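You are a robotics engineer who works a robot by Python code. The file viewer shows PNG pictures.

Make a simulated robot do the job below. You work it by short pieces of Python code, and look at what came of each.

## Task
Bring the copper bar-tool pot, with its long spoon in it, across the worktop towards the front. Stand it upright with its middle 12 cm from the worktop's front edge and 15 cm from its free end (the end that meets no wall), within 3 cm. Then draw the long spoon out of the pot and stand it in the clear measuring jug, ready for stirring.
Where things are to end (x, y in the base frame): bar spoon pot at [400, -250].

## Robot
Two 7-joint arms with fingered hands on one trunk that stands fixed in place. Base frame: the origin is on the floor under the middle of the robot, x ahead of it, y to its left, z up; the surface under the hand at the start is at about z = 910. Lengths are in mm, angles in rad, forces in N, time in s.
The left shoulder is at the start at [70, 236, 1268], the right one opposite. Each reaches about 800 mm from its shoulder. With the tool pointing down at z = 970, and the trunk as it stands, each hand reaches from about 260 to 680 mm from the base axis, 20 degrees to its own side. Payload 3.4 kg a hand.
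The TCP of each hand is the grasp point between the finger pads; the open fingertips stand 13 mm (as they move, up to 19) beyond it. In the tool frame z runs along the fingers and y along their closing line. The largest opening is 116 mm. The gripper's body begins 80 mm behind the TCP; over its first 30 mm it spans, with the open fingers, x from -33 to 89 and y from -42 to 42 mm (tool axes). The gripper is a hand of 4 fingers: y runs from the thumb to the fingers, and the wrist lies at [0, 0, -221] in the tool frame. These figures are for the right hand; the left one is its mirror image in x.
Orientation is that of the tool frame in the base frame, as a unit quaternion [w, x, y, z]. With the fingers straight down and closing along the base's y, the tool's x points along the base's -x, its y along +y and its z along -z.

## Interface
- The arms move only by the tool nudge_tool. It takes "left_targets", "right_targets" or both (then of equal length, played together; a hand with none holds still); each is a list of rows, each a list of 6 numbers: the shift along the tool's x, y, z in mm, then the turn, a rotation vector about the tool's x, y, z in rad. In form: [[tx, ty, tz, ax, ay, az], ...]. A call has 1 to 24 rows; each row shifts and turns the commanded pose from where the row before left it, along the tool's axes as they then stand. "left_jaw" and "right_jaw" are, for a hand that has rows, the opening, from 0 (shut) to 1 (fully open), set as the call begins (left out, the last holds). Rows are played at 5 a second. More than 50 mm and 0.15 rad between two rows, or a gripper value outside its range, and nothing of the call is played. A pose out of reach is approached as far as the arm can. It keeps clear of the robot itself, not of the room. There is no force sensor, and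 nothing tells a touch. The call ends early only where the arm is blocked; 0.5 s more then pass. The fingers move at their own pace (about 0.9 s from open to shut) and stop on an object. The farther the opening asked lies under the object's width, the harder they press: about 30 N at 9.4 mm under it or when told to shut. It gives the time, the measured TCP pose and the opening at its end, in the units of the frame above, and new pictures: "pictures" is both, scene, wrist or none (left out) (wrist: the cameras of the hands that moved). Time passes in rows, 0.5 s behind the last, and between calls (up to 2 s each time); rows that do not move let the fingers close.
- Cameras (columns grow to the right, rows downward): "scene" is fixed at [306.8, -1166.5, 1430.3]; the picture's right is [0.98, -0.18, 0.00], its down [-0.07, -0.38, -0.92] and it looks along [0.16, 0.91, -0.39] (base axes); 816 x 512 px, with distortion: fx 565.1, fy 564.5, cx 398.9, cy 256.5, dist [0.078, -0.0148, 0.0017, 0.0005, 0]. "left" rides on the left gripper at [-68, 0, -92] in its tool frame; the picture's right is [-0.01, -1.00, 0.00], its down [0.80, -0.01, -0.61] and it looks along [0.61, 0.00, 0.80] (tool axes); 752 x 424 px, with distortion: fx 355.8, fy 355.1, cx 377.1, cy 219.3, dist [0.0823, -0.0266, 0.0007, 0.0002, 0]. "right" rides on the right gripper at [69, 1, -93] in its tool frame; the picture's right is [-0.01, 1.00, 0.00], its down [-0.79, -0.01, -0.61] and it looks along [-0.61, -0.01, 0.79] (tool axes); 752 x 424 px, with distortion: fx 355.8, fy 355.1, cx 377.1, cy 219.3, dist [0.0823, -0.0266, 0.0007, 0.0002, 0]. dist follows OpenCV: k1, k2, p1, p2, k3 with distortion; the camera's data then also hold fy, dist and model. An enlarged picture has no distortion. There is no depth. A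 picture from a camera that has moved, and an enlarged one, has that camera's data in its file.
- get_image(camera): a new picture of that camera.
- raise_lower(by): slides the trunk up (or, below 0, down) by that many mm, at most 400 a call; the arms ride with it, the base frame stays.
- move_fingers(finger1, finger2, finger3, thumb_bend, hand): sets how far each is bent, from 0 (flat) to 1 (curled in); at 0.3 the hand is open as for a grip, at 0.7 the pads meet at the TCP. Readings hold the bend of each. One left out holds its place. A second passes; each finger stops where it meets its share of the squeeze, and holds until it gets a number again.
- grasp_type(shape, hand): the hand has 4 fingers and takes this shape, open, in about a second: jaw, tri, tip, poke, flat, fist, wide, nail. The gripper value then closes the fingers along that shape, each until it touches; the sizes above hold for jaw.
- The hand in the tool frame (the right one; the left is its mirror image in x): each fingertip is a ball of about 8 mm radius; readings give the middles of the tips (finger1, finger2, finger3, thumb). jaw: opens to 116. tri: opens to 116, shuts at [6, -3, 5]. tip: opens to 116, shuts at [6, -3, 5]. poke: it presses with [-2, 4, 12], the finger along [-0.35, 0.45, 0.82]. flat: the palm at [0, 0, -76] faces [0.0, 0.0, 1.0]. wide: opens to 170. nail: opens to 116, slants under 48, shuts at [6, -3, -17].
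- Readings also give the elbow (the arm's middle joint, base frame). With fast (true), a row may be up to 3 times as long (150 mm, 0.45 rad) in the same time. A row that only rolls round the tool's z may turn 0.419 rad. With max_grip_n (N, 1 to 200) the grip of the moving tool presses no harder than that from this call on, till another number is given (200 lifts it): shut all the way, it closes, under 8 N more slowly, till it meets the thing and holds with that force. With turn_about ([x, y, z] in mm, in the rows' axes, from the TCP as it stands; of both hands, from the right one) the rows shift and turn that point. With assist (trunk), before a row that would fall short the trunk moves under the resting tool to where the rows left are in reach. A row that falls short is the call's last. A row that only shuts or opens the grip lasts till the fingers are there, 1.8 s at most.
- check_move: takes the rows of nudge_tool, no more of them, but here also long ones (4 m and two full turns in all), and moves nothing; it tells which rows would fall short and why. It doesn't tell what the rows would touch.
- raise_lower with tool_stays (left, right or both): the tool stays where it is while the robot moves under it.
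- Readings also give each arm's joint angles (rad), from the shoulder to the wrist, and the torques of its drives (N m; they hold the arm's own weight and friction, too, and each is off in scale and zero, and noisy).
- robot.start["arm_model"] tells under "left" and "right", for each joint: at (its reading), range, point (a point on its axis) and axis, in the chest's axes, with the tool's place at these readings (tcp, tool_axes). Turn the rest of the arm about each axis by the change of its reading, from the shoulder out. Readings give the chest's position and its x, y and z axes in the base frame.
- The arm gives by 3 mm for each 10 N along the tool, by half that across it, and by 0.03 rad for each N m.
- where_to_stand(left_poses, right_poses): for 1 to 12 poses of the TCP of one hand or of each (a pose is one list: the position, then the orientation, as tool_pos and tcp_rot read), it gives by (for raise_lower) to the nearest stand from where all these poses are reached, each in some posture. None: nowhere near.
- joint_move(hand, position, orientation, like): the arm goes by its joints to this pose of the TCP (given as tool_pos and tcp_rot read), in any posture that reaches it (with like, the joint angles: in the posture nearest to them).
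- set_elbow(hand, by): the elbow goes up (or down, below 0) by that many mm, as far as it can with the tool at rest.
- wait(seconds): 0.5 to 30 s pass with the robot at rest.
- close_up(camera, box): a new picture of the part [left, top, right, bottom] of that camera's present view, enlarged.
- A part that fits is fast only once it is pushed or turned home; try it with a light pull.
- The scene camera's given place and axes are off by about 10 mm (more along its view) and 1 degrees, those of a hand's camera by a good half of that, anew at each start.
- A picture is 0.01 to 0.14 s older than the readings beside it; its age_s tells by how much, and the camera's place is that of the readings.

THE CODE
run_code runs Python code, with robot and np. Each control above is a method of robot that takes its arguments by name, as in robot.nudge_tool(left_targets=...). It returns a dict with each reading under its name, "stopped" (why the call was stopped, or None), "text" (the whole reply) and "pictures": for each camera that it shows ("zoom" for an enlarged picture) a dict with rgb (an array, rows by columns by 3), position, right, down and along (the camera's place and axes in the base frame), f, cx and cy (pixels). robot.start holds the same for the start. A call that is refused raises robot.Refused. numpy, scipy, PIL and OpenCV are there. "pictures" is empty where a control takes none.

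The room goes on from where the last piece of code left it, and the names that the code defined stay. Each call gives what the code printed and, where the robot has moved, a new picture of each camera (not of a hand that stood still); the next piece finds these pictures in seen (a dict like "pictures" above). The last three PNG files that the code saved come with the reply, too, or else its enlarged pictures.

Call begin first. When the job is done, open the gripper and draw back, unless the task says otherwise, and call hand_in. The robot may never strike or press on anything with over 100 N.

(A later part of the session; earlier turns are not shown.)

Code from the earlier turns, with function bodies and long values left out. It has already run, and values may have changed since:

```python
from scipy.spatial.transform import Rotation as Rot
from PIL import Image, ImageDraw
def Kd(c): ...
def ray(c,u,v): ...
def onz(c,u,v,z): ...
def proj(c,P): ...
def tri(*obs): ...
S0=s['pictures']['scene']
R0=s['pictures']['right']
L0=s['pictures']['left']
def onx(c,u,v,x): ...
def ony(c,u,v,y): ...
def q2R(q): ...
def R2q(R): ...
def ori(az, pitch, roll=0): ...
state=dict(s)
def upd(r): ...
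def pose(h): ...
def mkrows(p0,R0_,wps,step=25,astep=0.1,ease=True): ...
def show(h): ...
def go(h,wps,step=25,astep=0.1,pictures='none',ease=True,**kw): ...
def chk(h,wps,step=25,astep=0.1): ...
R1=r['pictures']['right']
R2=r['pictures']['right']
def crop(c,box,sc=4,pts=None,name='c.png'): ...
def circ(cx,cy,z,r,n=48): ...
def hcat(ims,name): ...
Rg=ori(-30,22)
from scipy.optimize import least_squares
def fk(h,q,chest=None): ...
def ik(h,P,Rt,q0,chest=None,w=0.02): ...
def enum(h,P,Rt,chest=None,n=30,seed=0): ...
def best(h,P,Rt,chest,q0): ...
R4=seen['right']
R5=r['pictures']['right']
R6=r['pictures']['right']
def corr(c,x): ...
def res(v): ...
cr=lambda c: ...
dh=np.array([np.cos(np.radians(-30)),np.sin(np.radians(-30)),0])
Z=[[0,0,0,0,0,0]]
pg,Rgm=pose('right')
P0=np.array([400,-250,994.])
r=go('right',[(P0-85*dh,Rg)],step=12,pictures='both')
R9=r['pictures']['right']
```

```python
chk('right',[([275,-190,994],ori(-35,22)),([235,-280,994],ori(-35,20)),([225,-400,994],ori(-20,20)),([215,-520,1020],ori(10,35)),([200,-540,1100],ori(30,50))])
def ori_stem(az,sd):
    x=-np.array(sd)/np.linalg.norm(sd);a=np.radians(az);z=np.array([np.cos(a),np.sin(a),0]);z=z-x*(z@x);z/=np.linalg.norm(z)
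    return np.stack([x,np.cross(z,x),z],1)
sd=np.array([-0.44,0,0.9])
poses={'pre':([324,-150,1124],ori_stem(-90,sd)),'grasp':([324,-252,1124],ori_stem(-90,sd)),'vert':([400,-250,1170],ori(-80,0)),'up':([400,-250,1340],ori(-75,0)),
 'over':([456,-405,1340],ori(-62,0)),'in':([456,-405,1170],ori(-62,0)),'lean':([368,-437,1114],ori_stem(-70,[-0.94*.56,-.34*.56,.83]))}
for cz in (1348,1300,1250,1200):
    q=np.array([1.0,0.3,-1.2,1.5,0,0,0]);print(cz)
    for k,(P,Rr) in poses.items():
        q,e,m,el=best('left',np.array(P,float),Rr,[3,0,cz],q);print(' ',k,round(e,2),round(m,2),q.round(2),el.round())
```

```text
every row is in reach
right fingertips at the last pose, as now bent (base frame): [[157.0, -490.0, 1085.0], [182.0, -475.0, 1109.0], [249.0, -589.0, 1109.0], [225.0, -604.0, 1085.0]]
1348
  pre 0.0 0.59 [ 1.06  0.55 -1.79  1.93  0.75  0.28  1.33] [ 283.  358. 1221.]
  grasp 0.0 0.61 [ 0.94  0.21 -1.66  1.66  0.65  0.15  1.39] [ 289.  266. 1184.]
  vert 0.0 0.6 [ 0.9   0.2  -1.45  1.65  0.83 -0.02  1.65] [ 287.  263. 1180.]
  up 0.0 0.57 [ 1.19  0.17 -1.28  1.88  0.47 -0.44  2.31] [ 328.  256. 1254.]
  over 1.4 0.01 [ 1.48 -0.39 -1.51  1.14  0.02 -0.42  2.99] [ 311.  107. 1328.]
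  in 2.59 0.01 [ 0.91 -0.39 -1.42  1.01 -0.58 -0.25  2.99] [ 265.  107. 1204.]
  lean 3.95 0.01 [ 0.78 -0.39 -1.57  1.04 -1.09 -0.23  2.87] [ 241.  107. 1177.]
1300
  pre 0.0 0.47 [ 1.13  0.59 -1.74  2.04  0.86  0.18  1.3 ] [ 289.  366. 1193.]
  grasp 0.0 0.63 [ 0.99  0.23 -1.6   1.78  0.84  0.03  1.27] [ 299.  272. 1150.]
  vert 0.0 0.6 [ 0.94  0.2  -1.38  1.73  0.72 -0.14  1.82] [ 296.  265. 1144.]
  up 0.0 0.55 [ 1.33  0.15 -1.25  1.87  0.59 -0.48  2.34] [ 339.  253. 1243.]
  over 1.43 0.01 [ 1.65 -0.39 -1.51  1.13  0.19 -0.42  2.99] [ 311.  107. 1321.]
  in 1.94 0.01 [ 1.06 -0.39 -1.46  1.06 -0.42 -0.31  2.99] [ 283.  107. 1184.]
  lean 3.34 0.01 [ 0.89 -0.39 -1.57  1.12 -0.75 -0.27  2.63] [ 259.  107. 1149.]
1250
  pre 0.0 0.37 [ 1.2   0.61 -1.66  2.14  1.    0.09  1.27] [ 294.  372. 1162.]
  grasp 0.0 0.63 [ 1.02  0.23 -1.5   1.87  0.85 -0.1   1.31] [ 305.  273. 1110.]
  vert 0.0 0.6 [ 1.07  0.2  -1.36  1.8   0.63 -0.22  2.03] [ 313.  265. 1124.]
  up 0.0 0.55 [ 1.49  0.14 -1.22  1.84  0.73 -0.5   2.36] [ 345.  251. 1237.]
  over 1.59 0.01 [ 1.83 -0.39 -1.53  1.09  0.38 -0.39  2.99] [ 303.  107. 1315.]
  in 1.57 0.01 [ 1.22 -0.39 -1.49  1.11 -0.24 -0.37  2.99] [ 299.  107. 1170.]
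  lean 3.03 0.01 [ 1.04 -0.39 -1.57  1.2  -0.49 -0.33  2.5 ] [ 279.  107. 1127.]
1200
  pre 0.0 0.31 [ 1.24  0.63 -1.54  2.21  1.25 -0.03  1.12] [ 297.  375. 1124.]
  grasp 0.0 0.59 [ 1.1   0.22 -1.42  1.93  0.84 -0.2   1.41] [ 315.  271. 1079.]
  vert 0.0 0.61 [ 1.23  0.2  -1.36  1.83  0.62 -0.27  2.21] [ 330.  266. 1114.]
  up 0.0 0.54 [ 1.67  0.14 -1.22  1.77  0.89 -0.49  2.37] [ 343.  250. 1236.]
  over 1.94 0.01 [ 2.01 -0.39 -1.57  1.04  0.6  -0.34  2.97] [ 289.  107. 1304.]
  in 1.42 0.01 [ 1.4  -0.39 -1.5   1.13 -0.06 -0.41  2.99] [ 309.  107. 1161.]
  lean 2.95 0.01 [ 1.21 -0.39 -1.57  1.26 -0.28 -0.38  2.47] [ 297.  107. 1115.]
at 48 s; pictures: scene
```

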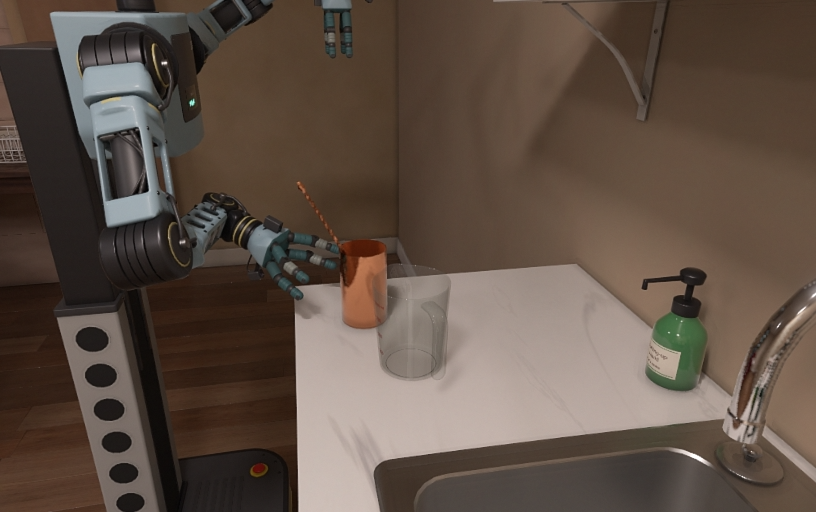

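```python
Rz180=Rot.from_euler('z',180,degrees=True).as_matrix()
for roll in (180,0):
 F=Rz180 if roll else np.eye(3)
 for az in (90,70,55):
  a=ori_stem(az,sd)
  poses={'pre':(np.array([324,-252,1124])-90*a[:,2],a@F),'grasp':([324,-252,1124],a@F),'vert':([400,-250,1170],ori(az-10,0)@F),'up':([400,-250,1340],ori(az-15,0)@F),
  'over':([456,-405,1340],ori(45,0)@F),'in':([456,-405,1170],ori(45,0)@F),'lean':([390,-339,1114],ori_stem(45,[-.707*.56,.707*.56,.83])@F)}
  for cz in (1348,1250):
    P,Rr=poses['grasp'];e_=enum('right',P,Rr,[3,0,cz],n=8)
    if not e_: print(roll,az,cz,'none');continue
    q=e_[0][1];print(roll,az,cz)
    for k,(P,Rr) in poses.items():
        q,e,m,el=best('right',np.array(P,float),Rr,[3,0,cz],q);print('   ',k,round(e,2),round(m,2),q.round(2),el.round())
```

```text
180 90 1348
    pre 0.0 0.34 [-0.12  1.5  -0.55  1.44 -0.06  1.67  2.02] [  91. -506. 1312.]
    grasp 0.0 0.64 [-0.12  1.52 -0.57  1.75 -0.04  1.37  2.  ] [  91. -506. 1318.]
    vert 0.0 0.45 [ 1.27  1.53 -1.83  1.75  0.11  1.2   2.55] [ 105. -506. 1331.]
    up 0.0 0.42 [ 0.16  2.13 -0.55  2.02  0.61  1.23  2.58] [  74. -474. 1483.]
    over 0.0 0.42 [ 0.37  2.14 -0.88  1.82  0.77  1.09  2.56] [  41. -476. 1476.]
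    in 0.0 0.74 [ 0.21  1.74 -0.98  1.63  0.68  1.11  2.26] [  81. -507. 1376.]
    lean 0.0 0.63 [ 0.18  1.76 -1.21  1.88  0.82  1.1   1.28] [  76. -508. 1375.]
180 90 1250
    pre 0.0 0.35 [ 1.25  1.74 -1.69  1.65 -0.02  1.66  2.24] [  53. -508. 1253.]
    grasp 0.0 0.56 [ 1.23  1.75 -1.68  1.95 -0.02  1.36  2.24] [  51. -508. 1255.]
    vert 0.0 0.55 [-0.18  2.   -0.39  1.9   0.51  1.29  2.45] [ 115. -487. 1348.]
    up 0.0 0.21 [ 0.26  2.3  -0.46  1.97  0.73  1.31  2.79] [  51. -445. 1425.]
    over 0.0 0.22 [ 0.36  2.33 -0.74  1.77  0.83  1.14  2.78] [  29. -446. 1421.]
    in 0.0 0.57 [ 0.32  1.99 -0.95  1.78  0.74  1.09  2.41] [  57. -493. 1342.]
    lean 0.0 0.41 [ 0.8   2.02 -1.52  2.1   0.64  0.94  1.59] [   5. -493. 1316.]
180 70 1348
    pre 0.0 0.39 [-0.72  0.84  0.44  1.59 -0.45  1.62  2.36] [ -24. -445. 1200.]
    grasp 0.0 0.48 [-0.67  0.75  0.35  1.86 -0.56  1.37  2.45] [ -28. -427. 1179.]
    vert 0.01 0.23 [-0.92  1.14  0.49  2.04 -0.2   0.84  2.76] [   4. -488. 1266.]
    up 3.1 0.01 [-1.14  1.1   1.07  2.29 -0.06  0.68  2.99] [ -15. -490. 1295.]
    over 2.89 0.01 [-1.14  1.21  1.14  1.78 -0.01  0.92  2.99] [  10. -499. 1308.]
    in 0.0 0.25 [-0.86  1.19  0.54  1.63 -0.05  0.97  2.75] [  21. -494. 1273.]
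    lean 0.0 0.5 [-0.65  0.53  0.59  1.88 -0.81  1.09  2.49] [ -48. -386. 1152.]
180 70 1250
    pre 0.0 0.51 [ 1.2   1.93 -1.87  1.85  0.18  1.5   2.02] [   2. -500. 1269.]
    grasp 0.0 0.41 [ 1.13  1.88 -1.78  2.1   0.23  1.2   1.98] [  17. -503. 1270.]
    vert 0.0 0.31 [ 0.57  1.98 -1.06  2.21  0.57  0.89  2.39] [  36. -495. 1331.]
    up 0.0 0.2 [ 0.66  2.36 -0.69  2.27  0.79  0.89  2.78] [ -24. -439. 1408.]
    over 0.0 0.22 [ 0.36  2.33 -0.74  1.77  0.83  1.14  2.78] [  29. -446. 1421.]
    in 0.0 0.57 [ 0.32  1.99 -0.95  1.78  0.74  1.09  2.41] [  57. -493. 1342.]
    lean 0.0 0.41 [ 0.8   2.02 -1.52  2.1   0.64  0.94  1.59] [   5. -493. 1316.]
180 55 1348
    pre 0.0 0.4 [-0.75  0.47  0.58  1.71 -0.58  1.58  2.45] [ -72. -373. 1159.]
    grasp 0.0 0.44 [-0.71  0.44  0.44  1.94 -0.66  1.32  2.5 ] [ -67. -362. 1147.]
    vert 0.01 0.13 [-1.02  0.93  0.54  2.25 -0.26  0.55  2.74] [ -46. -462. 1249.]
    up 3.26 0.01 [-1.14  0.95  1.04  2.5  -0.12  0.35  2.99] [ -50. -471. 1277.]
    over 2.89 0.01 [-1.14  1.21  1.14  1.78 -0.01  0.92  2.99] [  10. -499. 1308.]
    in 0.0 0.25 [-0.86  1.19  0.54  1.63 -0.05  0.97  2.75] [  21. -494. 1273.]
    lean 0.0 0.5 [-0.65  0.53  0.59  1.88 -0.81  1.09  2.49] [ -48. -386. 1152.]
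180 55 1250
    pre 0.0 0.51 [ 0.92  1.99 -1.88  2.    0.43  1.45  1.72] [  -4. -495. 1297.]
    grasp 0.0 0.3 [ 0.84  1.92 -1.69  2.22  0.55  1.17  1.65] [  18. -500. 1294.]
    vert 0.0 0.09 [ 1.09  2.06 -1.54  2.43  0.65  0.56  2.26] [ -20. -489. 1299.]
    up 0.01 0.03 [ 0.91  2.42 -0.78  2.48  0.88  0.52  2.75] [ -69. -430. 1383.]
    over 0.0 0.22 [ 0.36  2.33 -0.74  1.77  0.83  1.14  2.78] [  29. -446. 1421.]
    in 0.0 0.57 [ 0.32  1.99 -0.95  1.78  0.74  1.09  2.41] [  57. -493. 1342.]
    lean 0.0 0.41 [ 0.8   2.02 -1.52  2.1   0.64  0.94  1.59] [   5. -493. 1316.]
0 90 1348
    pre 0.0 0.34 [ 1.1   1.53 -1.84  1.44  0.01  1.67 -1.19] [ 102. -506. 1325.]
    grasp 0.0 0.64 [ 1.07  1.54 -1.8   1.75  0.01  1.37 -1.19] [  98. -507. 1326.]
    vert 0.0 0.76 [ 1.17  1.53 -1.72  1.75  0.11  1.2  -0.59] [ 105. -506. 1330.]
    up 0.0 0.49 [ 1.34  1.78 -1.4   2.02  0.06  1.07 -0.08] [  42. -507. 1361.]
    over 0.0 0.63 [ 1.44  1.93 -1.51  1.82  0.08  0.9  -0.09] [   2. -500. 1359.]
    in 0.0 0.75 [ 1.19  1.71 -1.81  1.63  0.47  1.03 -0.75] [  57. -509. 1347.]
    lean 0.0 0.63 [ 0.9   1.75 -1.83  1.88  0.67  1.02 -1.76] [  49. -508. 1356.]
0 90 1250
    pre 0.0 0.35 [ 1.28  1.74 -1.72  1.65 -0.02  1.66 -0.89] [  53. -508. 1252.]
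    grasp 0.0 0.56 [ 1.27  1.75 -1.72  1.95 -0.02  1.36 -0.89] [  50. -508. 1253.]
    vert 0.0 0.61 [ 1.33  1.67 -1.6   1.9   0.05  1.17 -0.28] [  70. -509. 1250.]
    up 0.0 0.54 [ 1.53  1.74 -1.25  1.97 -0.02  1.08  0.29] [  52. -508. 1261.]
    over 0.0 0.68 [ 1.61  1.88 -1.33  1.77 -0.17  0.92  0.35] [  13. -503. 1255.]
    in 0.0 0.68 [ 1.5   1.89 -1.77  1.78  0.17  0.92 -0.33] [  11. -503. 1250.]
    lean 0.0 0.41 [ 1.01  2.02 -1.67  2.1   0.53  0.9  -1.46] [ -10. -493. 1298.]
0 70 1348
    pre 0.0 0.44 [ 0.88  1.63 -1.88  1.59  0.3   1.57 -1.45] [  73. -509. 1335.]
    grasp 0.0 0.66 [ 0.88  1.61 -1.8   1.86  0.32  1.28 -1.46] [  79. -508. 1333.]
    vert 0.0 0.47 [ 0.95  1.73 -1.63  2.04  0.41  0.88 -0.88] [  57. -509. 1356.]
    up 0.0 0.19 [ 1.43  2.03 -1.5   2.32  0.11  0.67 -0.13] [ -25. -492. 1364.]
    over 0.0 0.64 [ 1.47  1.93 -1.53  1.82  0.07  0.9  -0.07] [   1. -500. 1357.]
    in 0.0 0.75 [ 1.19  1.71 -1.82  1.63  0.47  1.03 -0.75] [  57. -509. 1347.]
    lean 0.0 0.63 [ 0.9   1.75 -1.83  1.88  0.67  1.02 -1.76] [  49. -508. 1356.]
0 70 1250
    pre 0.0 0.51 [ 1.21  1.93 -1.88  1.85  0.17  1.5  -1.11] [   1. -499. 1267.]
    grasp 0.0 0.41 [ 1.14  1.88 -1.78  2.1   0.23  1.2  -1.15] [  16. -503. 1269.]
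    vert 0.0 0.31 [ 1.17  1.92 -1.53  2.21  0.27  0.8  -0.5 ] [  10. -501. 1278.]
    up 0.0 0.24 [ 1.71  1.97 -1.36  2.27 -0.2   0.69  0.48] [  -9. -497. 1246.]
    over 0.0 0.69 [ 1.75  1.88 -1.43  1.77 -0.24  0.93  0.4 ] [  16. -503. 1245.]
    in 0.0 0.67 [ 1.55  1.89 -1.81  1.78  0.15  0.91 -0.31] [  10. -502. 1245.]
    lean 0.0 0.41 [ 1.02  2.02 -1.68  2.1   0.53  0.9  -1.46] [ -10. -493. 1297.]
0 55 1348
    pre 0.0 0.4 [-0.72  0.44  0.6   1.71 -0.61  1.6  -0.66] [ -70. -366. 1152.]
    grasp 0.0 0.53 [-0.62  0.28  0.52  1.94 -0.82  1.43 -0.51] [ -59. -323. 1123.]
    vert 0.0 0.27 [-0.53  0.24  0.56  2.25 -1.24  1.07  0.32] [ -41. -315. 1111.]
    up 0.8 0.01 [-0.61  0.74  0.91  2.5  -1.14  0.74  0.93] [ -22. -435. 1185.]
    over 0.0 0.69 [-0.3   0.92  0.83  1.82 -0.84  1.13  0.59] [  46. -465. 1202.]
    in 0.0 0.78 [-0.3   0.67  0.62  1.63 -0.9   1.22  0.16] [  32. -417. 1147.]
    lean 0.0 0.63 [-0.47  0.31  0.69  1.88 -1.07  1.3  -0.5 ] [ -25. -335. 1111.]
0 55 1250
    pre 0.0 0.51 [ 0.93  1.99 -1.89  2.    0.43  1.45 -1.42] [  -5. -494. 1296.]
    grasp 0.0 0.3 [ 0.84  1.92 -1.69  2.22  0.54  1.17 -1.49] [  17. -500. 1293.]
    vert 0.0 0.09 [ 1.1   2.06 -1.54  2.43  0.64  0.56 -0.88] [ -20. -489. 1298.]
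    up 0.0 0.03 [ 1.92  2.08 -1.45  2.48 -0.73  0.46  1.03] [ -32. -487. 1218.]
    over 0.0 0.69 [ 2.02  1.87 -1.63  1.77 -0.36  0.95  0.49] [  23. -504. 1226.]
    in 0.0 0.67 [ 1.6   1.9  -1.84  1.78  0.13  0.91 -0.3 ] [   9. -502. 1242.]
    lean 0.0 0.41 [ 1.03  2.02 -1.68  2.1   0.52  0.89 -1.46] [ -11. -493. 1296.]
at 48 s; pictures: none, as the robot has not moved
```

```python
r=go('right',[([275,-190,994],ori(-35,22)),([235,-280,994],ori(-35,20)),([225,-400,994],ori(-20,20))],step=22)
if not r['stopped']:
    r=go('right',[([215,-500,1030],ori(10,28))],step=25,pictures='both')
chk('right',[([240,-520,1160],ori(35,25)),([260,-480,1200],ori(55,15,80)),([280,-440,1200],ori(70,10,170))])
chk('right',[([240,-520,1160],ori(35,25)),([260,-480,1200],ori(55,15,-90)),([280,-440,1200],ori(70,10,-190))])
print(r['text'])
```

```text
right pos [ 225.2 -400.8  995.4] z [ 0.882 -0.322 -0.343] x [-0.323  0.116 -0.939] w 115.9 elbow [61.0, -510.3, 1314.2] q [-0.709, 1.546, -1.005, 2.272, -1.187, -1.616, 0.941] chest [1.1, -0.4, 1348.6]
right pos [ 215.2 -501.  1027.5] z [ 0.868  0.157 -0.471] x [-0.464 -0.084 -0.882] w 115.9 elbow [147.5, -493.6, 1402.8] q [-0.82, 2.023, -1.169, 1.951, -1.557, -1.534, 1.532] chest [1.3, -0.9, 1348.6]
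right hand would fall short: row 4, 5, 6, 7, 8 (row 4: joint 6, 7 at its end (1 is at the shoulder); short by 5.0 mm and 0.105 rad; another posture of the arm reaches the last pose; with assist the robot looks for a place from which the rows are in reach)
right fingertips at the last pose, as now bent (base frame): [[340.0, -452.0, 1230.0], [344.0, -460.0, 1193.0], [221.0, -419.0, 1170.0], [217.0, -410.0, 1206.0]]
every row is in reach
right fingertips at the last pose, as now bent (base frame): [[340.0, -452.0, 1230.0], [344.0, -460.0, 1193.0], [221.0, -419.0, 1170.0], [217.0, -411.0, 1206.0]]
clock: 55.3
left_tool_pos: [418.2, 249.9, 1341.7]
left_tcp_rot: [-0.001, -0.001, 1.0, 0.001]
left_grip_width: 115.9
left_shape: jaw
left_bend: [0.3, 0.3, 0.3, 0.3]
left_fingertips: [[-18.6, 65.8, 5.0], [19.2, 66.7, 5.0], [19.2, -66.1, 5.1], [-18.6, -66.4, 5.3]]
left_joint angles: [2.182, 0.984, -1.635, 1.778, -1.133, 1.929, -0.707]
left_joint torques: [8.63, -2.4, 5.22, -1.73, -0.02, 0.07, 0.08]
left_elbow: [213.6, 448.1, 1445.5]
right_tool_pos: [215.2, -501.0, 1027.5]
right_tcp_rot: [0.512, -0.077, 0.854, 0.046]
right_grip_width: 115.9
right_shape: jaw
right_bend: [0.3, 0.3, 0.3, 0.29]
right_fingertips: [[19.0, 66.3, 3.9], [-19.5, 65.8, 4.9], [-18.7, -66.2, 5.0], [17.7, -65.7, 4.5]]
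right_joint angles: [-0.82, 2.023, -1.169, 1.951, -1.557, -1.534, 1.532]
right_joint torques: [1.92, 7.58, -2.44, -0.31, 0.0, -0.63, -0.09]
right_elbow: [147.5, -493.6, 1402.8]
right joints allow a turn about the tool's z of: [1.396, -4.538]
trunk travel left (down, up): [-855.0, 85.0]
chest position: [1.3, -0.9, 1348.6]
chest axes: [[1.0, 0.0, -0.0015], [0.0, 1.0, 0.0008], [0.0015, -0.0008, 1.0]]
at 55 s; pictures: scene, right
```

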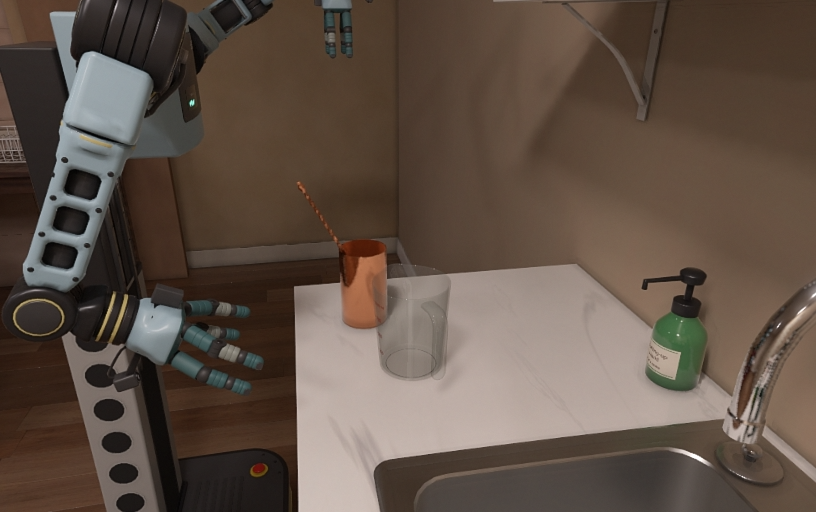

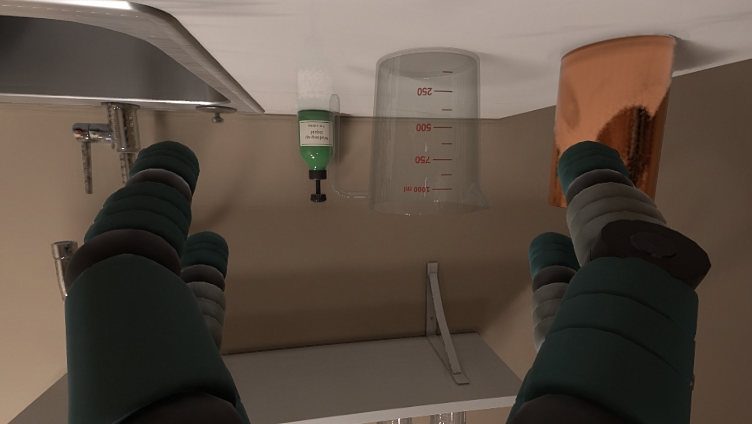

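```python
R10=seen['right'];S10=seen['scene']
r=go('right',[([240,-520,1200],ori(30,25))],step=30)
qa=np.array(state['right_joint angles'])
Pm=np.array([280,-440,1230.]);Rm=ori(70,10,180)
for qq in ([-0.12,1.8,-0.55,1.6,0.3,1.5,2.2],[0.6,1.8,-1.2,1.7,0.3,1.5,2.2]):
    qb,e,m,el=best('right',Pm,Rm,None,np.array(qq));print(qb,e,m,el)
    for t in np.linspace(0,1,9):
        p,R,pts=fk('right',qa+(qb-qa)*t);print('  ',round(t,1),p.round(),pts[5].round(),pts[3].round())
```

```text
right pos [ 239.3 -519.9 1200.9] z [ 0.787  0.448 -0.423] x [-0.369 -0.208 -0.906] w 115.9 elbow [151.4, -431.0, 1520.9] q [-0.438, 2.445, -1.524, 1.887, -1.979, -1.728, 1.881] chest [2.2, -0.6, 1346.3]
[ 0.648  2.084 -1.389  1.623  0.191  1.644  2.478] 0.000767942474962922 0.36263250179923534 [   7.403 -486.58  1437.761]
   0.0 [ 237. -518. 1202.] [  62. -617. 1295.] [ 152. -432. 1520.]
   0.1 [ 260. -617. 1166.] [  71. -622. 1282.] [ 125. -440. 1521.]
   0.2 [ 246. -708. 1144.] [  84. -627. 1271.] [ 100. -448. 1517.]
   0.4 [ 205. -757. 1114.] [  99. -631. 1262.] [  77. -456. 1510.]
   0.5 [ 170. -747. 1072.] [ 118. -635. 1256.] [  57. -463. 1500.]
   0.6 [ 168. -681. 1038.] [ 138. -638. 1253.] [  39. -470. 1487.]
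   0.8 [ 206. -585. 1045.] [ 160. -641. 1254.] [  25. -476. 1471.]
   0.9 [ 257. -494. 1113.] [ 183. -643. 1259.] [  14. -481. 1455.]
   1.0 [ 280. -440. 1230.] [ 205. -645. 1268.] [   7. -487. 1438.]
[ 0.655  2.083 -1.392  1.623  0.188  1.644  2.481] 0.0007702264994728119 0.3632492434560928 [   6.79  -486.66  1437.116]
   0.0 [ 237. -518. 1202.] [  62. -617. 1295.] [ 152. -432. 1520.]
   0.1 [ 260. -617. 1166.] [  71. -622. 1282.] [ 125. -440. 1521.]
   0.2 [ 246. -708. 1144.] [  84. -627. 1271.] [ 100. -448. 1517.]
   0.4 [ 205. -757. 1114.] [  99. -631. 1262.] [  77. -456. 1510.]
   0.5 [ 170. -747. 1072.] [ 117. -635. 1256.] [  56. -463. 1500.]
   0.6 [ 169. -681. 1038.] [ 138. -638. 1253.] [  38. -470. 1486.]
   0.8 [ 207. -585. 1045.] [ 160. -641. 1254.] [  24. -476. 1471.]
   0.9 [ 257. -494. 1113.] [ 182. -643. 1259.] [  14. -481. 1454.]
   1.0 [ 280. -440. 1230.] [ 205. -645. 1268.] [   7. -487. 1437.]
at 57 s; pictures: scene, right
```

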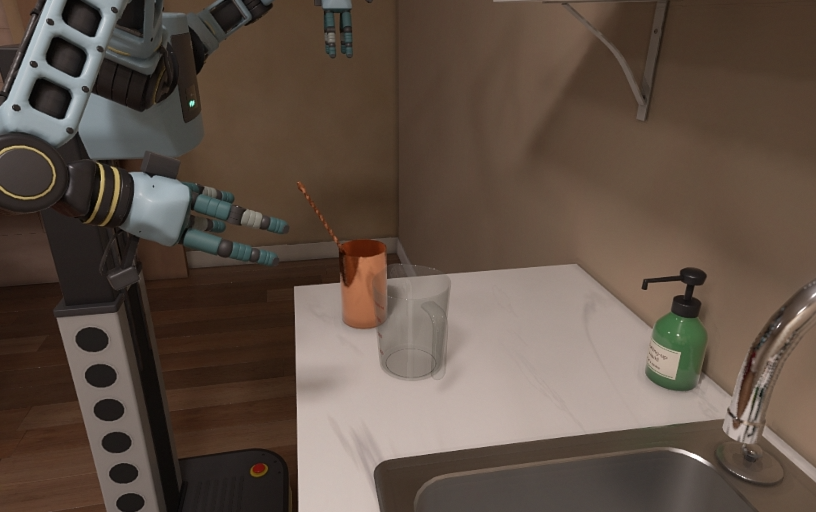

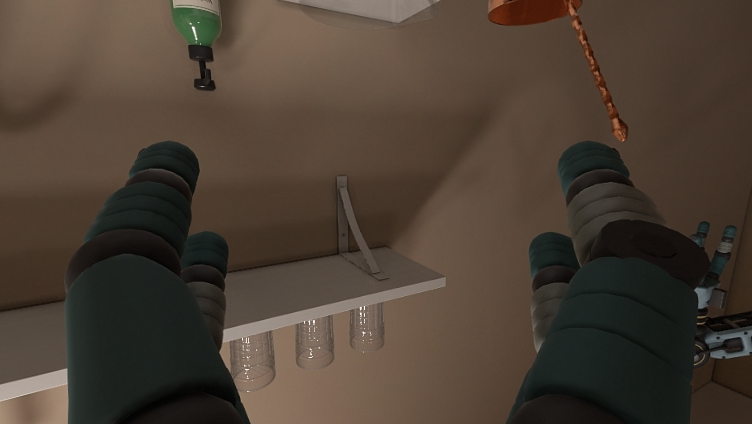

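```python
R11=seen['right']
try:
    r=upd(robot.joint_move(hand='right',position=[float(x) for x in Pm],orientation=R2q(Rm),like=[float(x) for x in qb]));print(r['stopped']);show('right')
except robot.Refused as e: print('refused',e)
```

```text
None
right pos [ 279.5 -440.  1230.1] z [ 0.337  0.925 -0.176] x [0.06  0.165 0.984] w 115.9 elbow [1.5, -490.5, 1436.0] q [0.719, 2.087, -1.426, 1.639, 0.161, 1.63, 2.498] chest [1.3, -1.1, 1349.7]
at 61 s; pictures: scene, right
```

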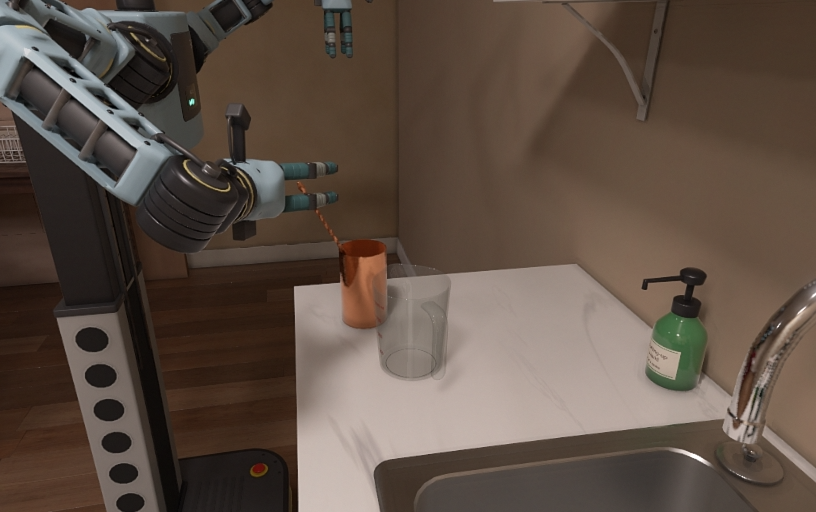

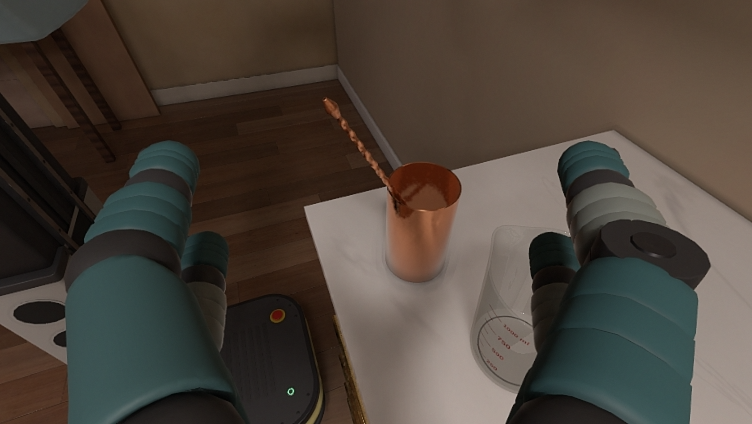

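```python
R12=seen['right']
RL=ori(-110,62,180)
c=chk('left',[([480,120,1260],ori(-140,80,180)),([520,10,1150],RL)])
if 'every row' in c['text']:
    r=go('left',[([480,120,1260],ori(-140,80,180)),([520,10,1150],RL)],step=30,pictures='wrist');L1=r['pictures']['left']
r=go('right',[([330,-400,1200],ori(85,0,180))],step=20,pictures='wrist');R13=r['pictures']['right']
```

```text
every row is in reach
left fingertips at the last pose, as now bent (base frame): [[463.0, 48.0, 1138.0], [451.0, 16.0, 1156.0], [575.0, -29.0, 1156.0], [587.0, 2.0, 1138.0]]
left pos [ 520.6   11.  1151.4] z [-0.161 -0.441 -0.883] x [-0.306 -0.828  0.469] w 115.9 elbow [328.2, 319.9, 1378.0] q [1.689, 0.407, -1.761, 1.269, -0.974, 1.25, 0.394] chest [2.3, -3.2, 1349.6]
right pos [ 330.5 -398.7 1198.6] z [0.083 0.997 0.007] x [-0.003 -0.007  1.   ] w 115.9 elbow [73.7, -510.5, 1359.8] q [0.71, 1.689, -1.306, 1.419, 0.082, 1.772, 2.56] chest [3.1, -1.4, 1349.9]
at 67 s; pictures: scene, right, left
```

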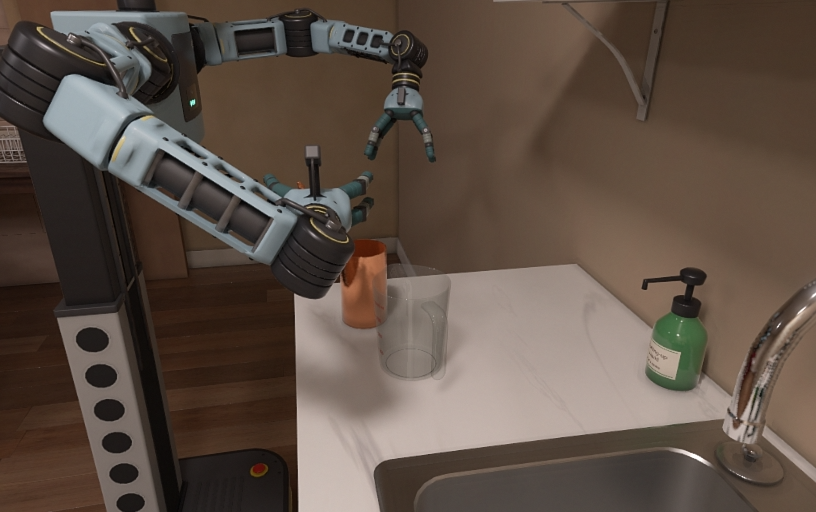

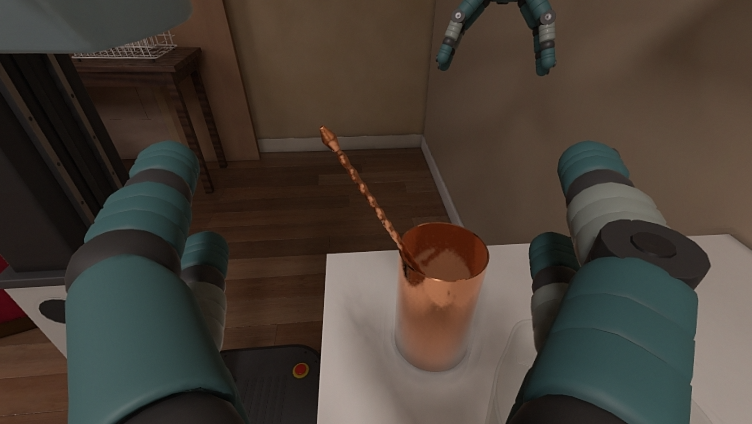

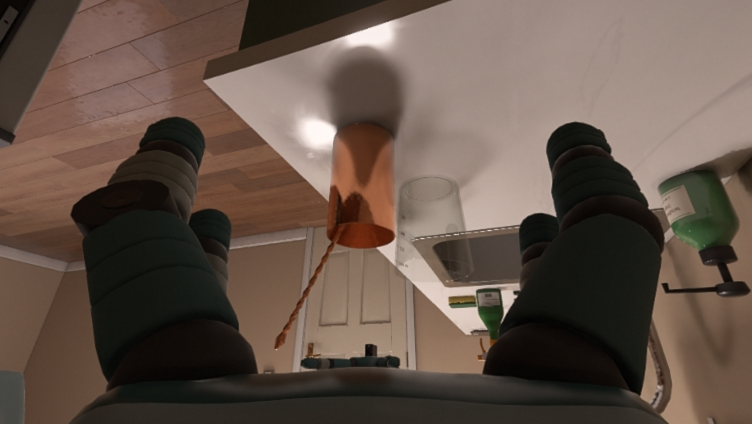

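```python
def gcrop(c,u,v,h=16,sc=10):
    box=(int(u)-h,int(v)-h,int(u)+h,int(v)+h)
    im=Image.fromarray(c['rgb']).crop(box).resize((2*h*sc,2*h*sc),Image.BICUBIC)
    im=Image.fromarray(np.clip(np.array(im)*1.5,0,255).astype('uint8'))
    d=ImageDraw.Draw(im);x=(u+.5-box[0])*sc;y=(v+.5-box[1])*sc
    d.line([x-8,y,x+8,y],fill='cyan');d.line([x,y-8,x,y+8],fill='cyan');d.text((3,3),f'{u},{v}',fill='white');return im
hcat([gcrop(R11,625,141),gcrop(R12,325,98),gcrop(R13,321,127),gcrop(L1,276,349),gcrop(S10,298,182)],'a.png')
hcat([gcrop(R12,304,207),gcrop(R13,327,254),gcrop(R12,612,130),gcrop(R13,730,234),gcrop(L1,203,80)],'b.png')
hcat([gcrop(R9,655,81),gcrop(R9,514,279),gcrop(R10,433,262),gcrop(R11,342,176),gcrop(R6,694,26)],'c.png')
```

```text
at 67 s; pictures: a.png, b.png, c.png
```

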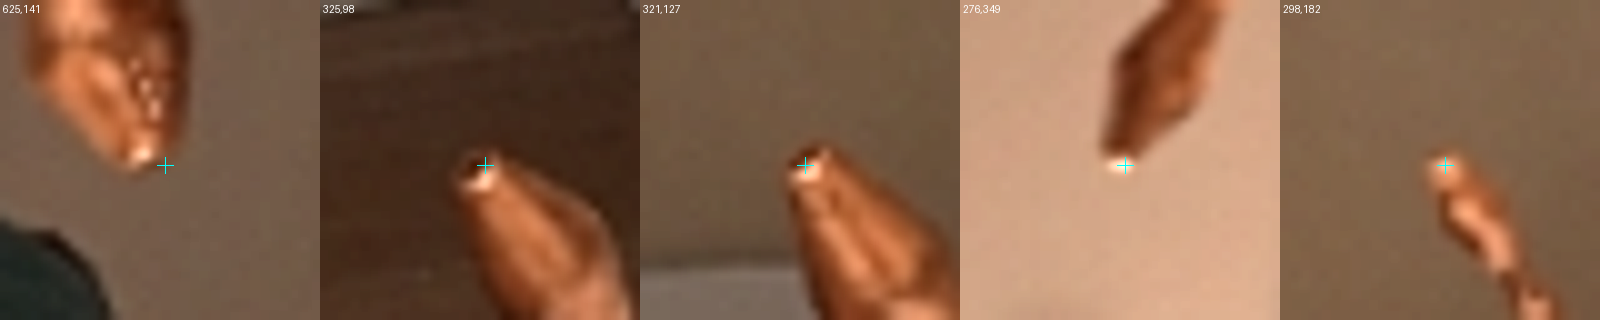

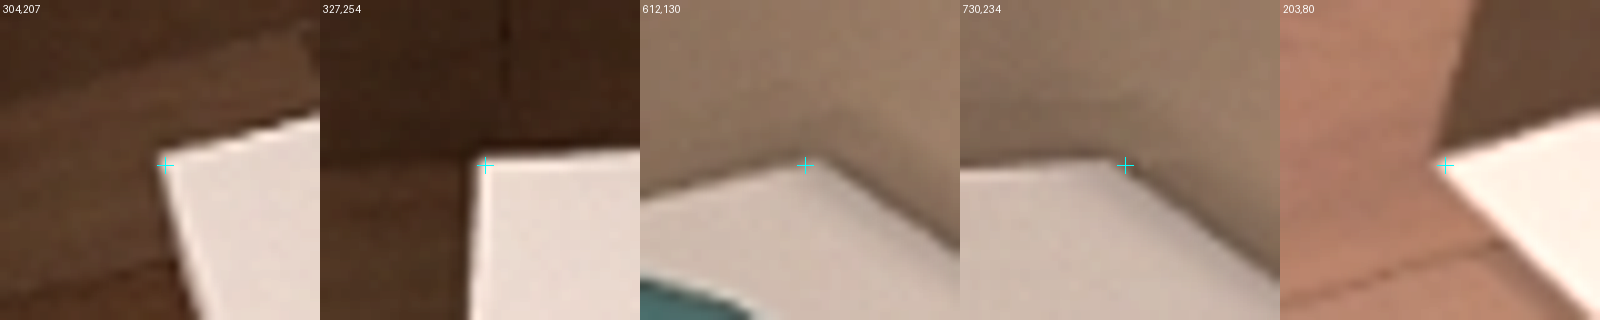

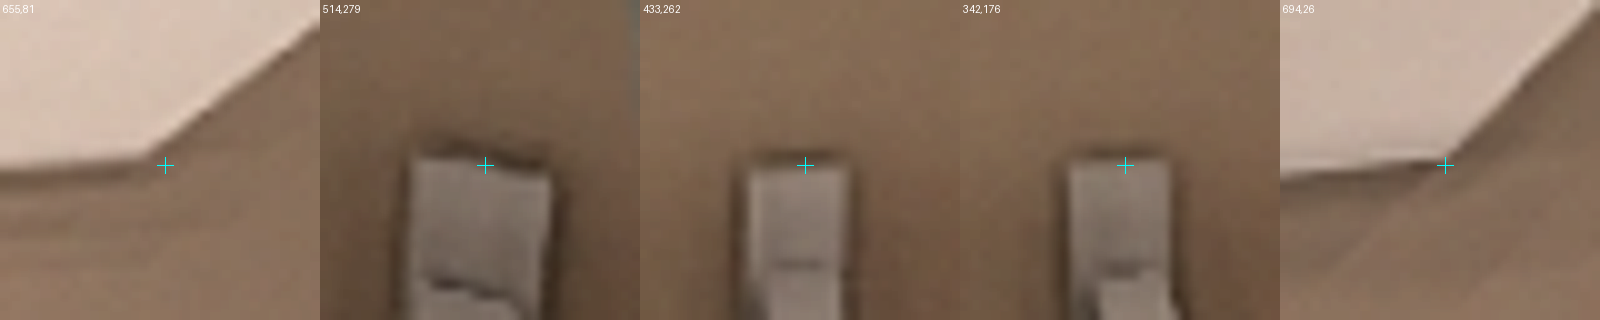

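```python
O={'tip':[('r',R0,433,394),('r',R1,413,328.5),('r',R2,306.5,243),('r',R4,366.5,147),('r',R5,307.5,277),('r',R6,302,403),('s',S0,490.5,181)],
 'corner':[('r',R0,503,338),('r',R1,500,304),('r',R2,466.5,267.5),('r',R6,694,25.3),('r',R9,653,80),('r',R12,613,129),('r',R13,729,233.2),('s',S0,578,264)],
 'fc':[('r',R12,303.2,206),('r',R13,326,253.2),('l',L1,201.8,79.7),('l',L0,398,158.5),('s',S0,294.3,286)],
 'jugb':[('r',R0,342.5,149.5),('r',R1,314,64.5),('s',S0,410,363.5)],
 'brk':[('r',R4,512,191),('r',R5,483,260),('r',R6,483,324),('r',R9,513.7,279),('r',R10,432.3,262),('r',R11,341.5,175.3)],
 'nozzle':[('r',R4,290.5,50),('r',R5,259.5,122.5),('r',R6,257,188)],
 'tip2':[('r',R11,623.2,140.3),('r',R12,324.3,98.5),('r',R13,321,126.7),('l',L1,275.5,349),('s',S10,297.8,181.7)]}
names=list(O);IX={'r':0,'l':6,'s':12}
def res(v):
    o=[v[0:3]/4,v[3:6]/.008,v[6:9]/4,v[9:12]/.008,v[12:15]/10,v[15:18]/.015]
    for i,n in enumerate(names):
        P=v[18+3*i:21+3*i]
        for k,c,u,w in O[n]: o.append((proj(corr(c,v[IX[k]:IX[k]+6]),P)[0]-[u,w])/1.0)
    return np.concatenate(o)
v0=np.r_[np.zeros(18),np.concatenate([tri(*[x[1:] for x in O[n]])[0] for n in names])]
o=least_squares(res,v0,x_scale=np.r_[([1]*3+[.002]*3)*3,[1]*(3*len(names))]);XR,XL,XS=o.x[:6],o.x[6:12],o.x[12:18]
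print(XR,XL,XS);PT=dict(zip(names,o.x[18:].reshape(-1,3)));print(PT);print(o.fun[18:].round(1))
cr=lambda c:corr(c,XR);cl=lambda c:corr(c,XL);cs=lambda c:corr(c,XS)
tip=PT['tip2']
def stemdir(tip,obs):
    N=[]
    for c,u,v in obs:
        o_,w=ray(c,u,v);n=np.cross(tip-o_,w);N.append(n/np.linalg.norm(n))
    d=np.linalg.svd(np.array(N))[2][-1];return d*np.sign(d[2]),np.array(N)@d
sd,e=stemdir(tip,[(cr(R11),573,10),(cr(R12),390,188),(cr(R13),400,246),(cl(L1),333,243)]);print(sd,e,np.degrees(np.arccos(sd[2])))
line=tip-np.outer(np.arange(0,301,10),sd)
pts=[(circ(400,-250,1050,41),'cyan'),(circ(400,-250,910,39),'yellow'),(line,'lime'),(circ(457,-405,1058,58),'cyan'),(circ(457,-405,910,47),'yellow')]
hcat([crop(cr(R11),(470,0,670,200),4,pts,None),crop(cr(R13),(300,110,570,400),3,pts,None)],'a.png')
hcat([crop(cl(L1),(250,100,500,370),3,pts,None),crop(cr(R10),(330,10,700,230),2,pts,None)],'b.png')
```

```text
[-0.298 -3.046 -6.605  0.002  0.004 -0.004] [ -1.352   3.877 -12.914  -0.002  -0.004  -0.01 ] [-0.175 -0.816 10.688 -0.008 -0.001  0.004]
{'tip': array([ 612.076, -298.838, 1174.845]), 'corner': array([898.505, -93.525, 911.549]), 'fc': array([279.387, -92.692, 913.108]), 'jugb': array([ 457.925, -406.357,  910.914]), 'brk': array([ 898.471, -243.216, 1249.703]), 'nozzle': array([ 771.816, -509.79 , 1069.763]), 'tip2': array([ 304.545, -250.473, 1175.639])}
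[ 0.7 -0.3  1.3 -0.3 -2.  -0.1 -0.9  0.3  2.  -0.8 -0.3  0.1 -0.3 -0.6 -0.   0.6  0.5  0.2 -2.   0.3 -0.4 -0.1  1.1 -0.   0.1 -0.9 -0.8  0.4 -0.2
  0.2  0.1 -0.8 -0.3  0.4 -0.8  0.   0.9 -0.8  0.1  0.1 -0.1  0.2  0.1  0.2 -0.4  0.1 -0.1  0.3 -0.4 -1.1 -0.4  0.9  1.6 -0.7  0.2  0.9 -0.6 -0.3
 -0.   0.8  0.5 -1.7 -0.5  0.9  0.5  0.   0.2 -0.6 -0.   1.  -0.   0.9  0.8  0.2]
[-0.459 -0.004  0.888] [-0.001  0.005 -0.004  0.001] 27.349948590014908
at 67 s; pictures: a.png, b.png
```

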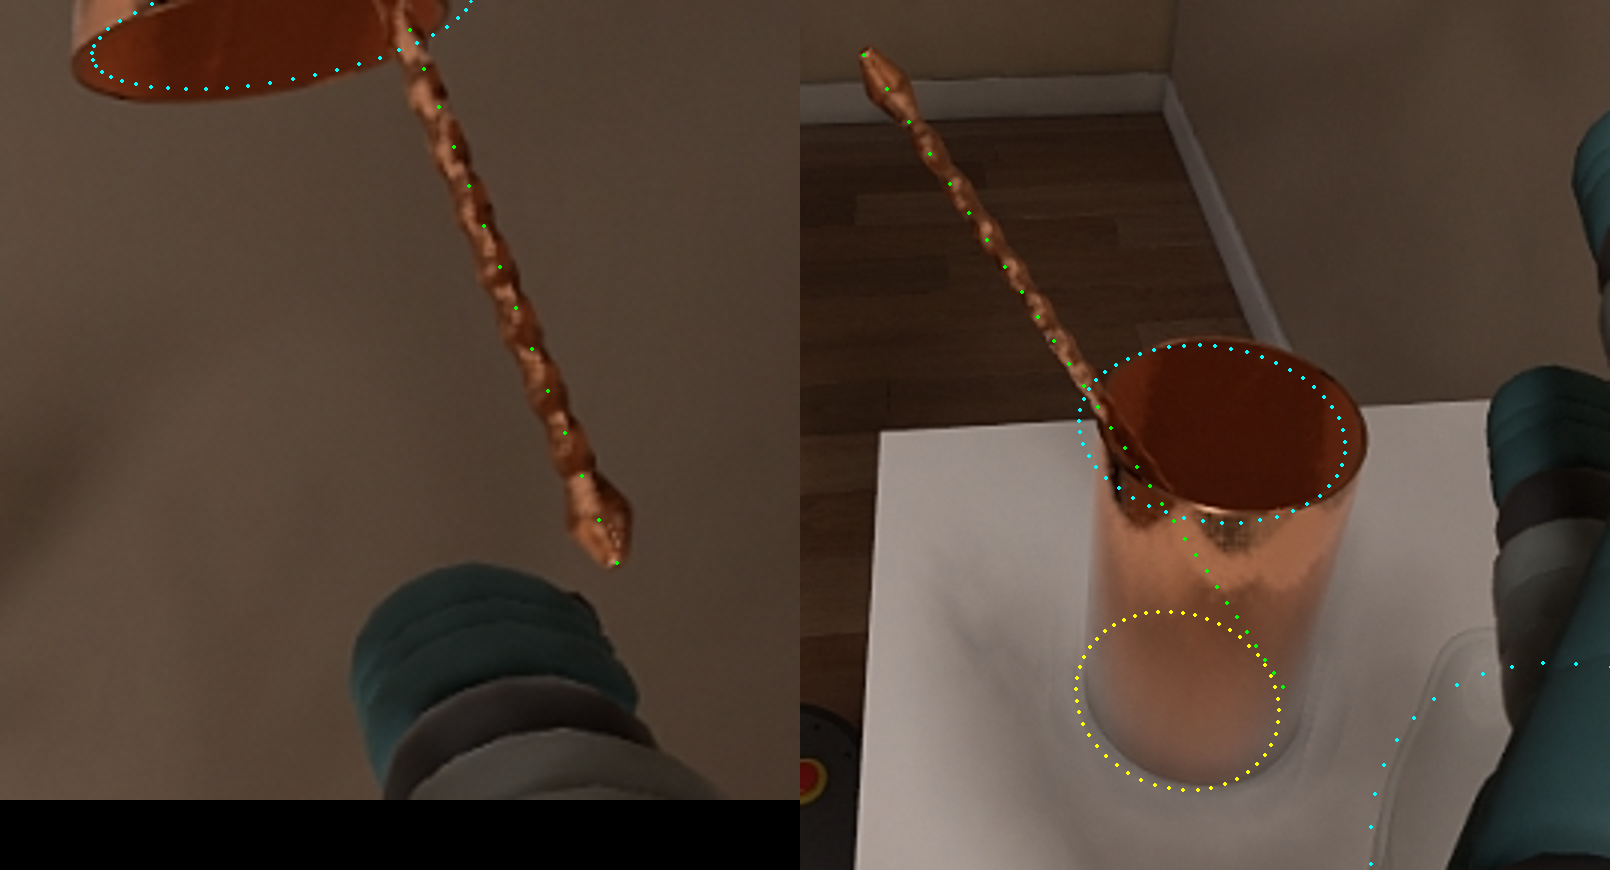

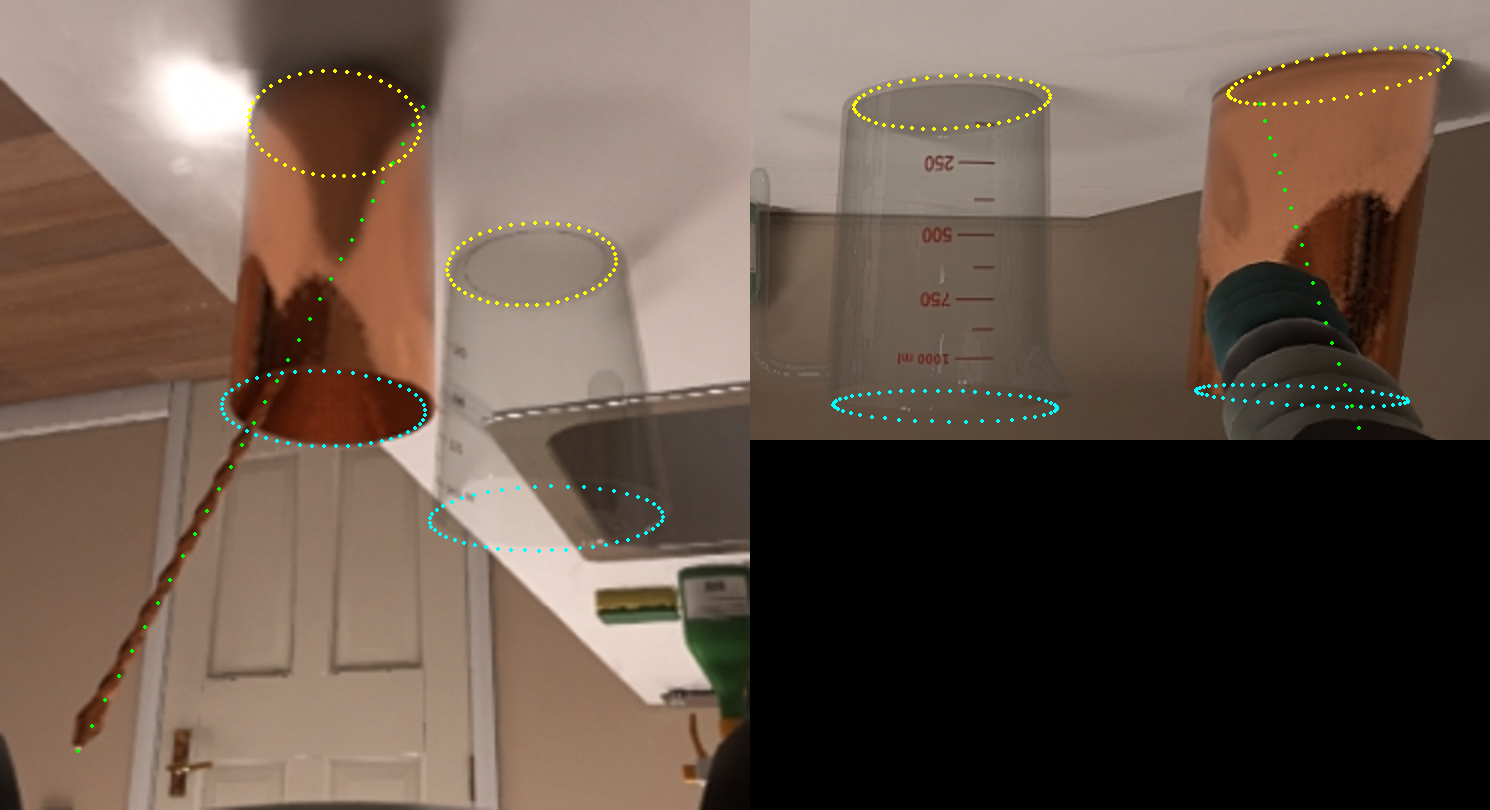

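```python
G=tip-55*sd
Rs=ori_stem(85,sd)@Rz180;print(G,Rs)
chk('right',[(G-75*Rs[:,2],Rs),(G-4.5*Rs[:,2],Rs),([406,-251,1170],ori(80,0,180)),([406,-251,1335],ori(75,0,180)),([458,-406,1335],ori(60,0,180)),([458,-406,1170],ori(60,0,180)),([370,-382,1114],ori_stem(75,[-.966*.55,.259*.55,.835])@Rz180)])
r=go('right',[(G-75*Rs[:,2],Rs)],step=18,astep=0.08,pictures='both',right_jaw=0.5);R14=r['pictures']['right']
L2=robot.get_image(camera='left')['pictures']['left']
Image.fromarray(L2['rgb'][::-1,::-1]).save('l.png')
```

```text
[ 329.813 -250.28  1126.787] [[-0.459  0.886  0.067]
 [-0.004 -0.077  0.997]
 [ 0.888  0.458  0.039]]
every row is in reach
right fingertips at the last pose, as now bent (base frame): [[414.0, -391.0, 1168.0], [434.0, -395.0, 1136.0], [328.0, -367.0, 1064.0], [308.0, -361.0, 1095.0]]
right pos [ 323.2 -326.2 1126. ] z [0.071 0.997 0.04 ] x [-0.457 -0.003  0.889] w 57.4 elbow [90.2, -511.2, 1331.0] q [0.63, 1.578, -1.405, 1.555, 0.079, 1.569, 1.89] chest [3.1, -1.1, 1349.9]
at 69 s; pictures: scene, right, l.png
```

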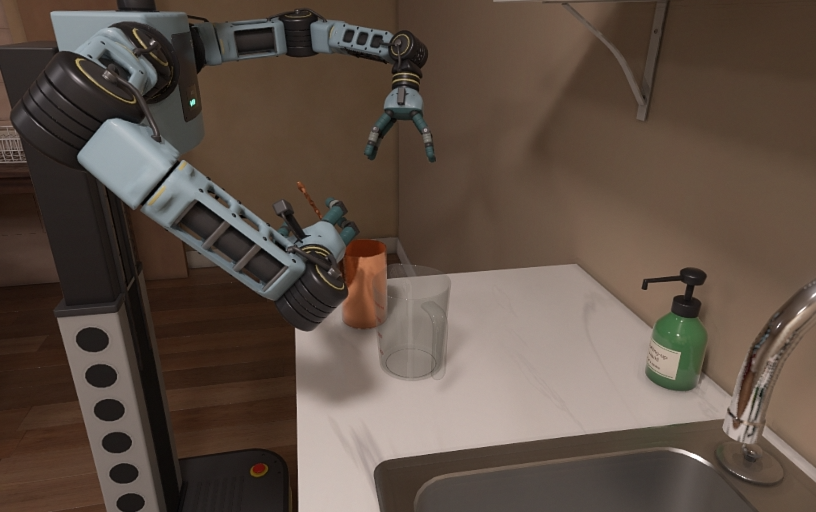

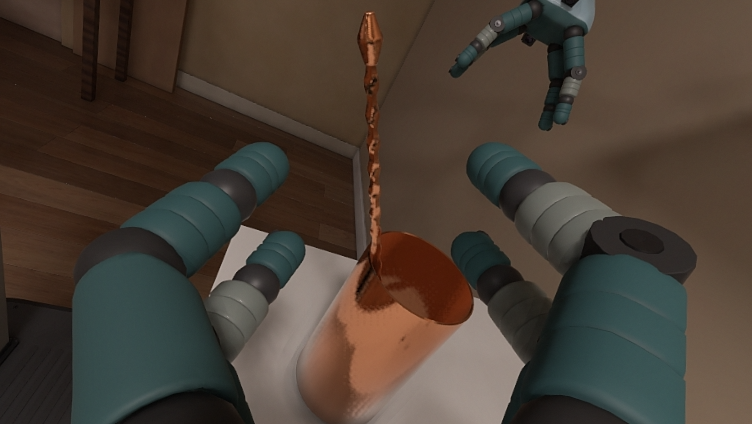

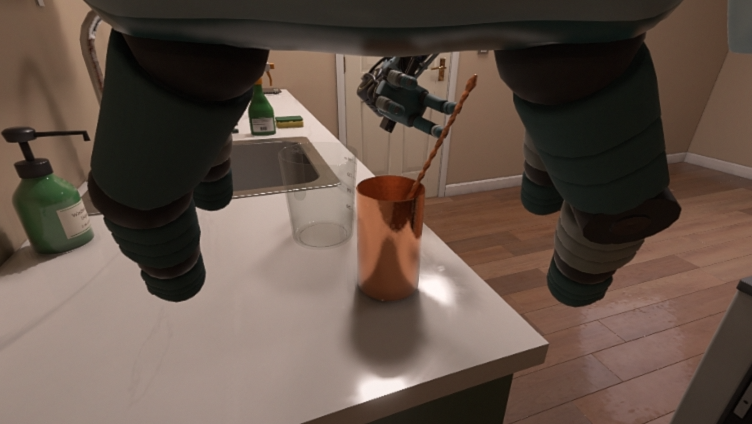

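```python
p,R=pose('right');ft=np.array(state['right_fingertips'])@R.T+p
def ballpts(P,c,r=8):
    w=P-np.array(c['position']);w/=np.linalg.norm(w);a=np.cross(w,[0,0,1.]);a/=np.linalg.norm(a);b=np.cross(w,a);t=np.linspace(0,6.28,24)
    return P+r*(np.outer(np.cos(t),a)+np.outer(np.sin(t),b))
c=cr(R14)
pts=[(ballpts(f,c),'cyan') for f in ft]+[(ballpts(f,R14),'cyan') for f in ft][:0]+[(line,'lime')]
a=crop(c,(200,0,560,300),3,pts,None)
b=crop(R14,(200,0,560,300),2,[(ballpts(f,R14),'yellow') for f in ft],None)
hcat([a,b],'a.png')
t2=tri((cr(R11),623.2,140.3),(cr(R12),324.3,98.5),(cr(R13),321,126.7),(cl(L1),275.5,349),(c,370,12.5));print(t2,R.T@(t2[0]-p))
```

```text
(array([ 304.444, -250.19 , 1175.252]), [0.7, 0.2, 0.9, 0.6, 0.8]) [52.146 -0.337 76.392]
at 69 s; pictures: a.png
```

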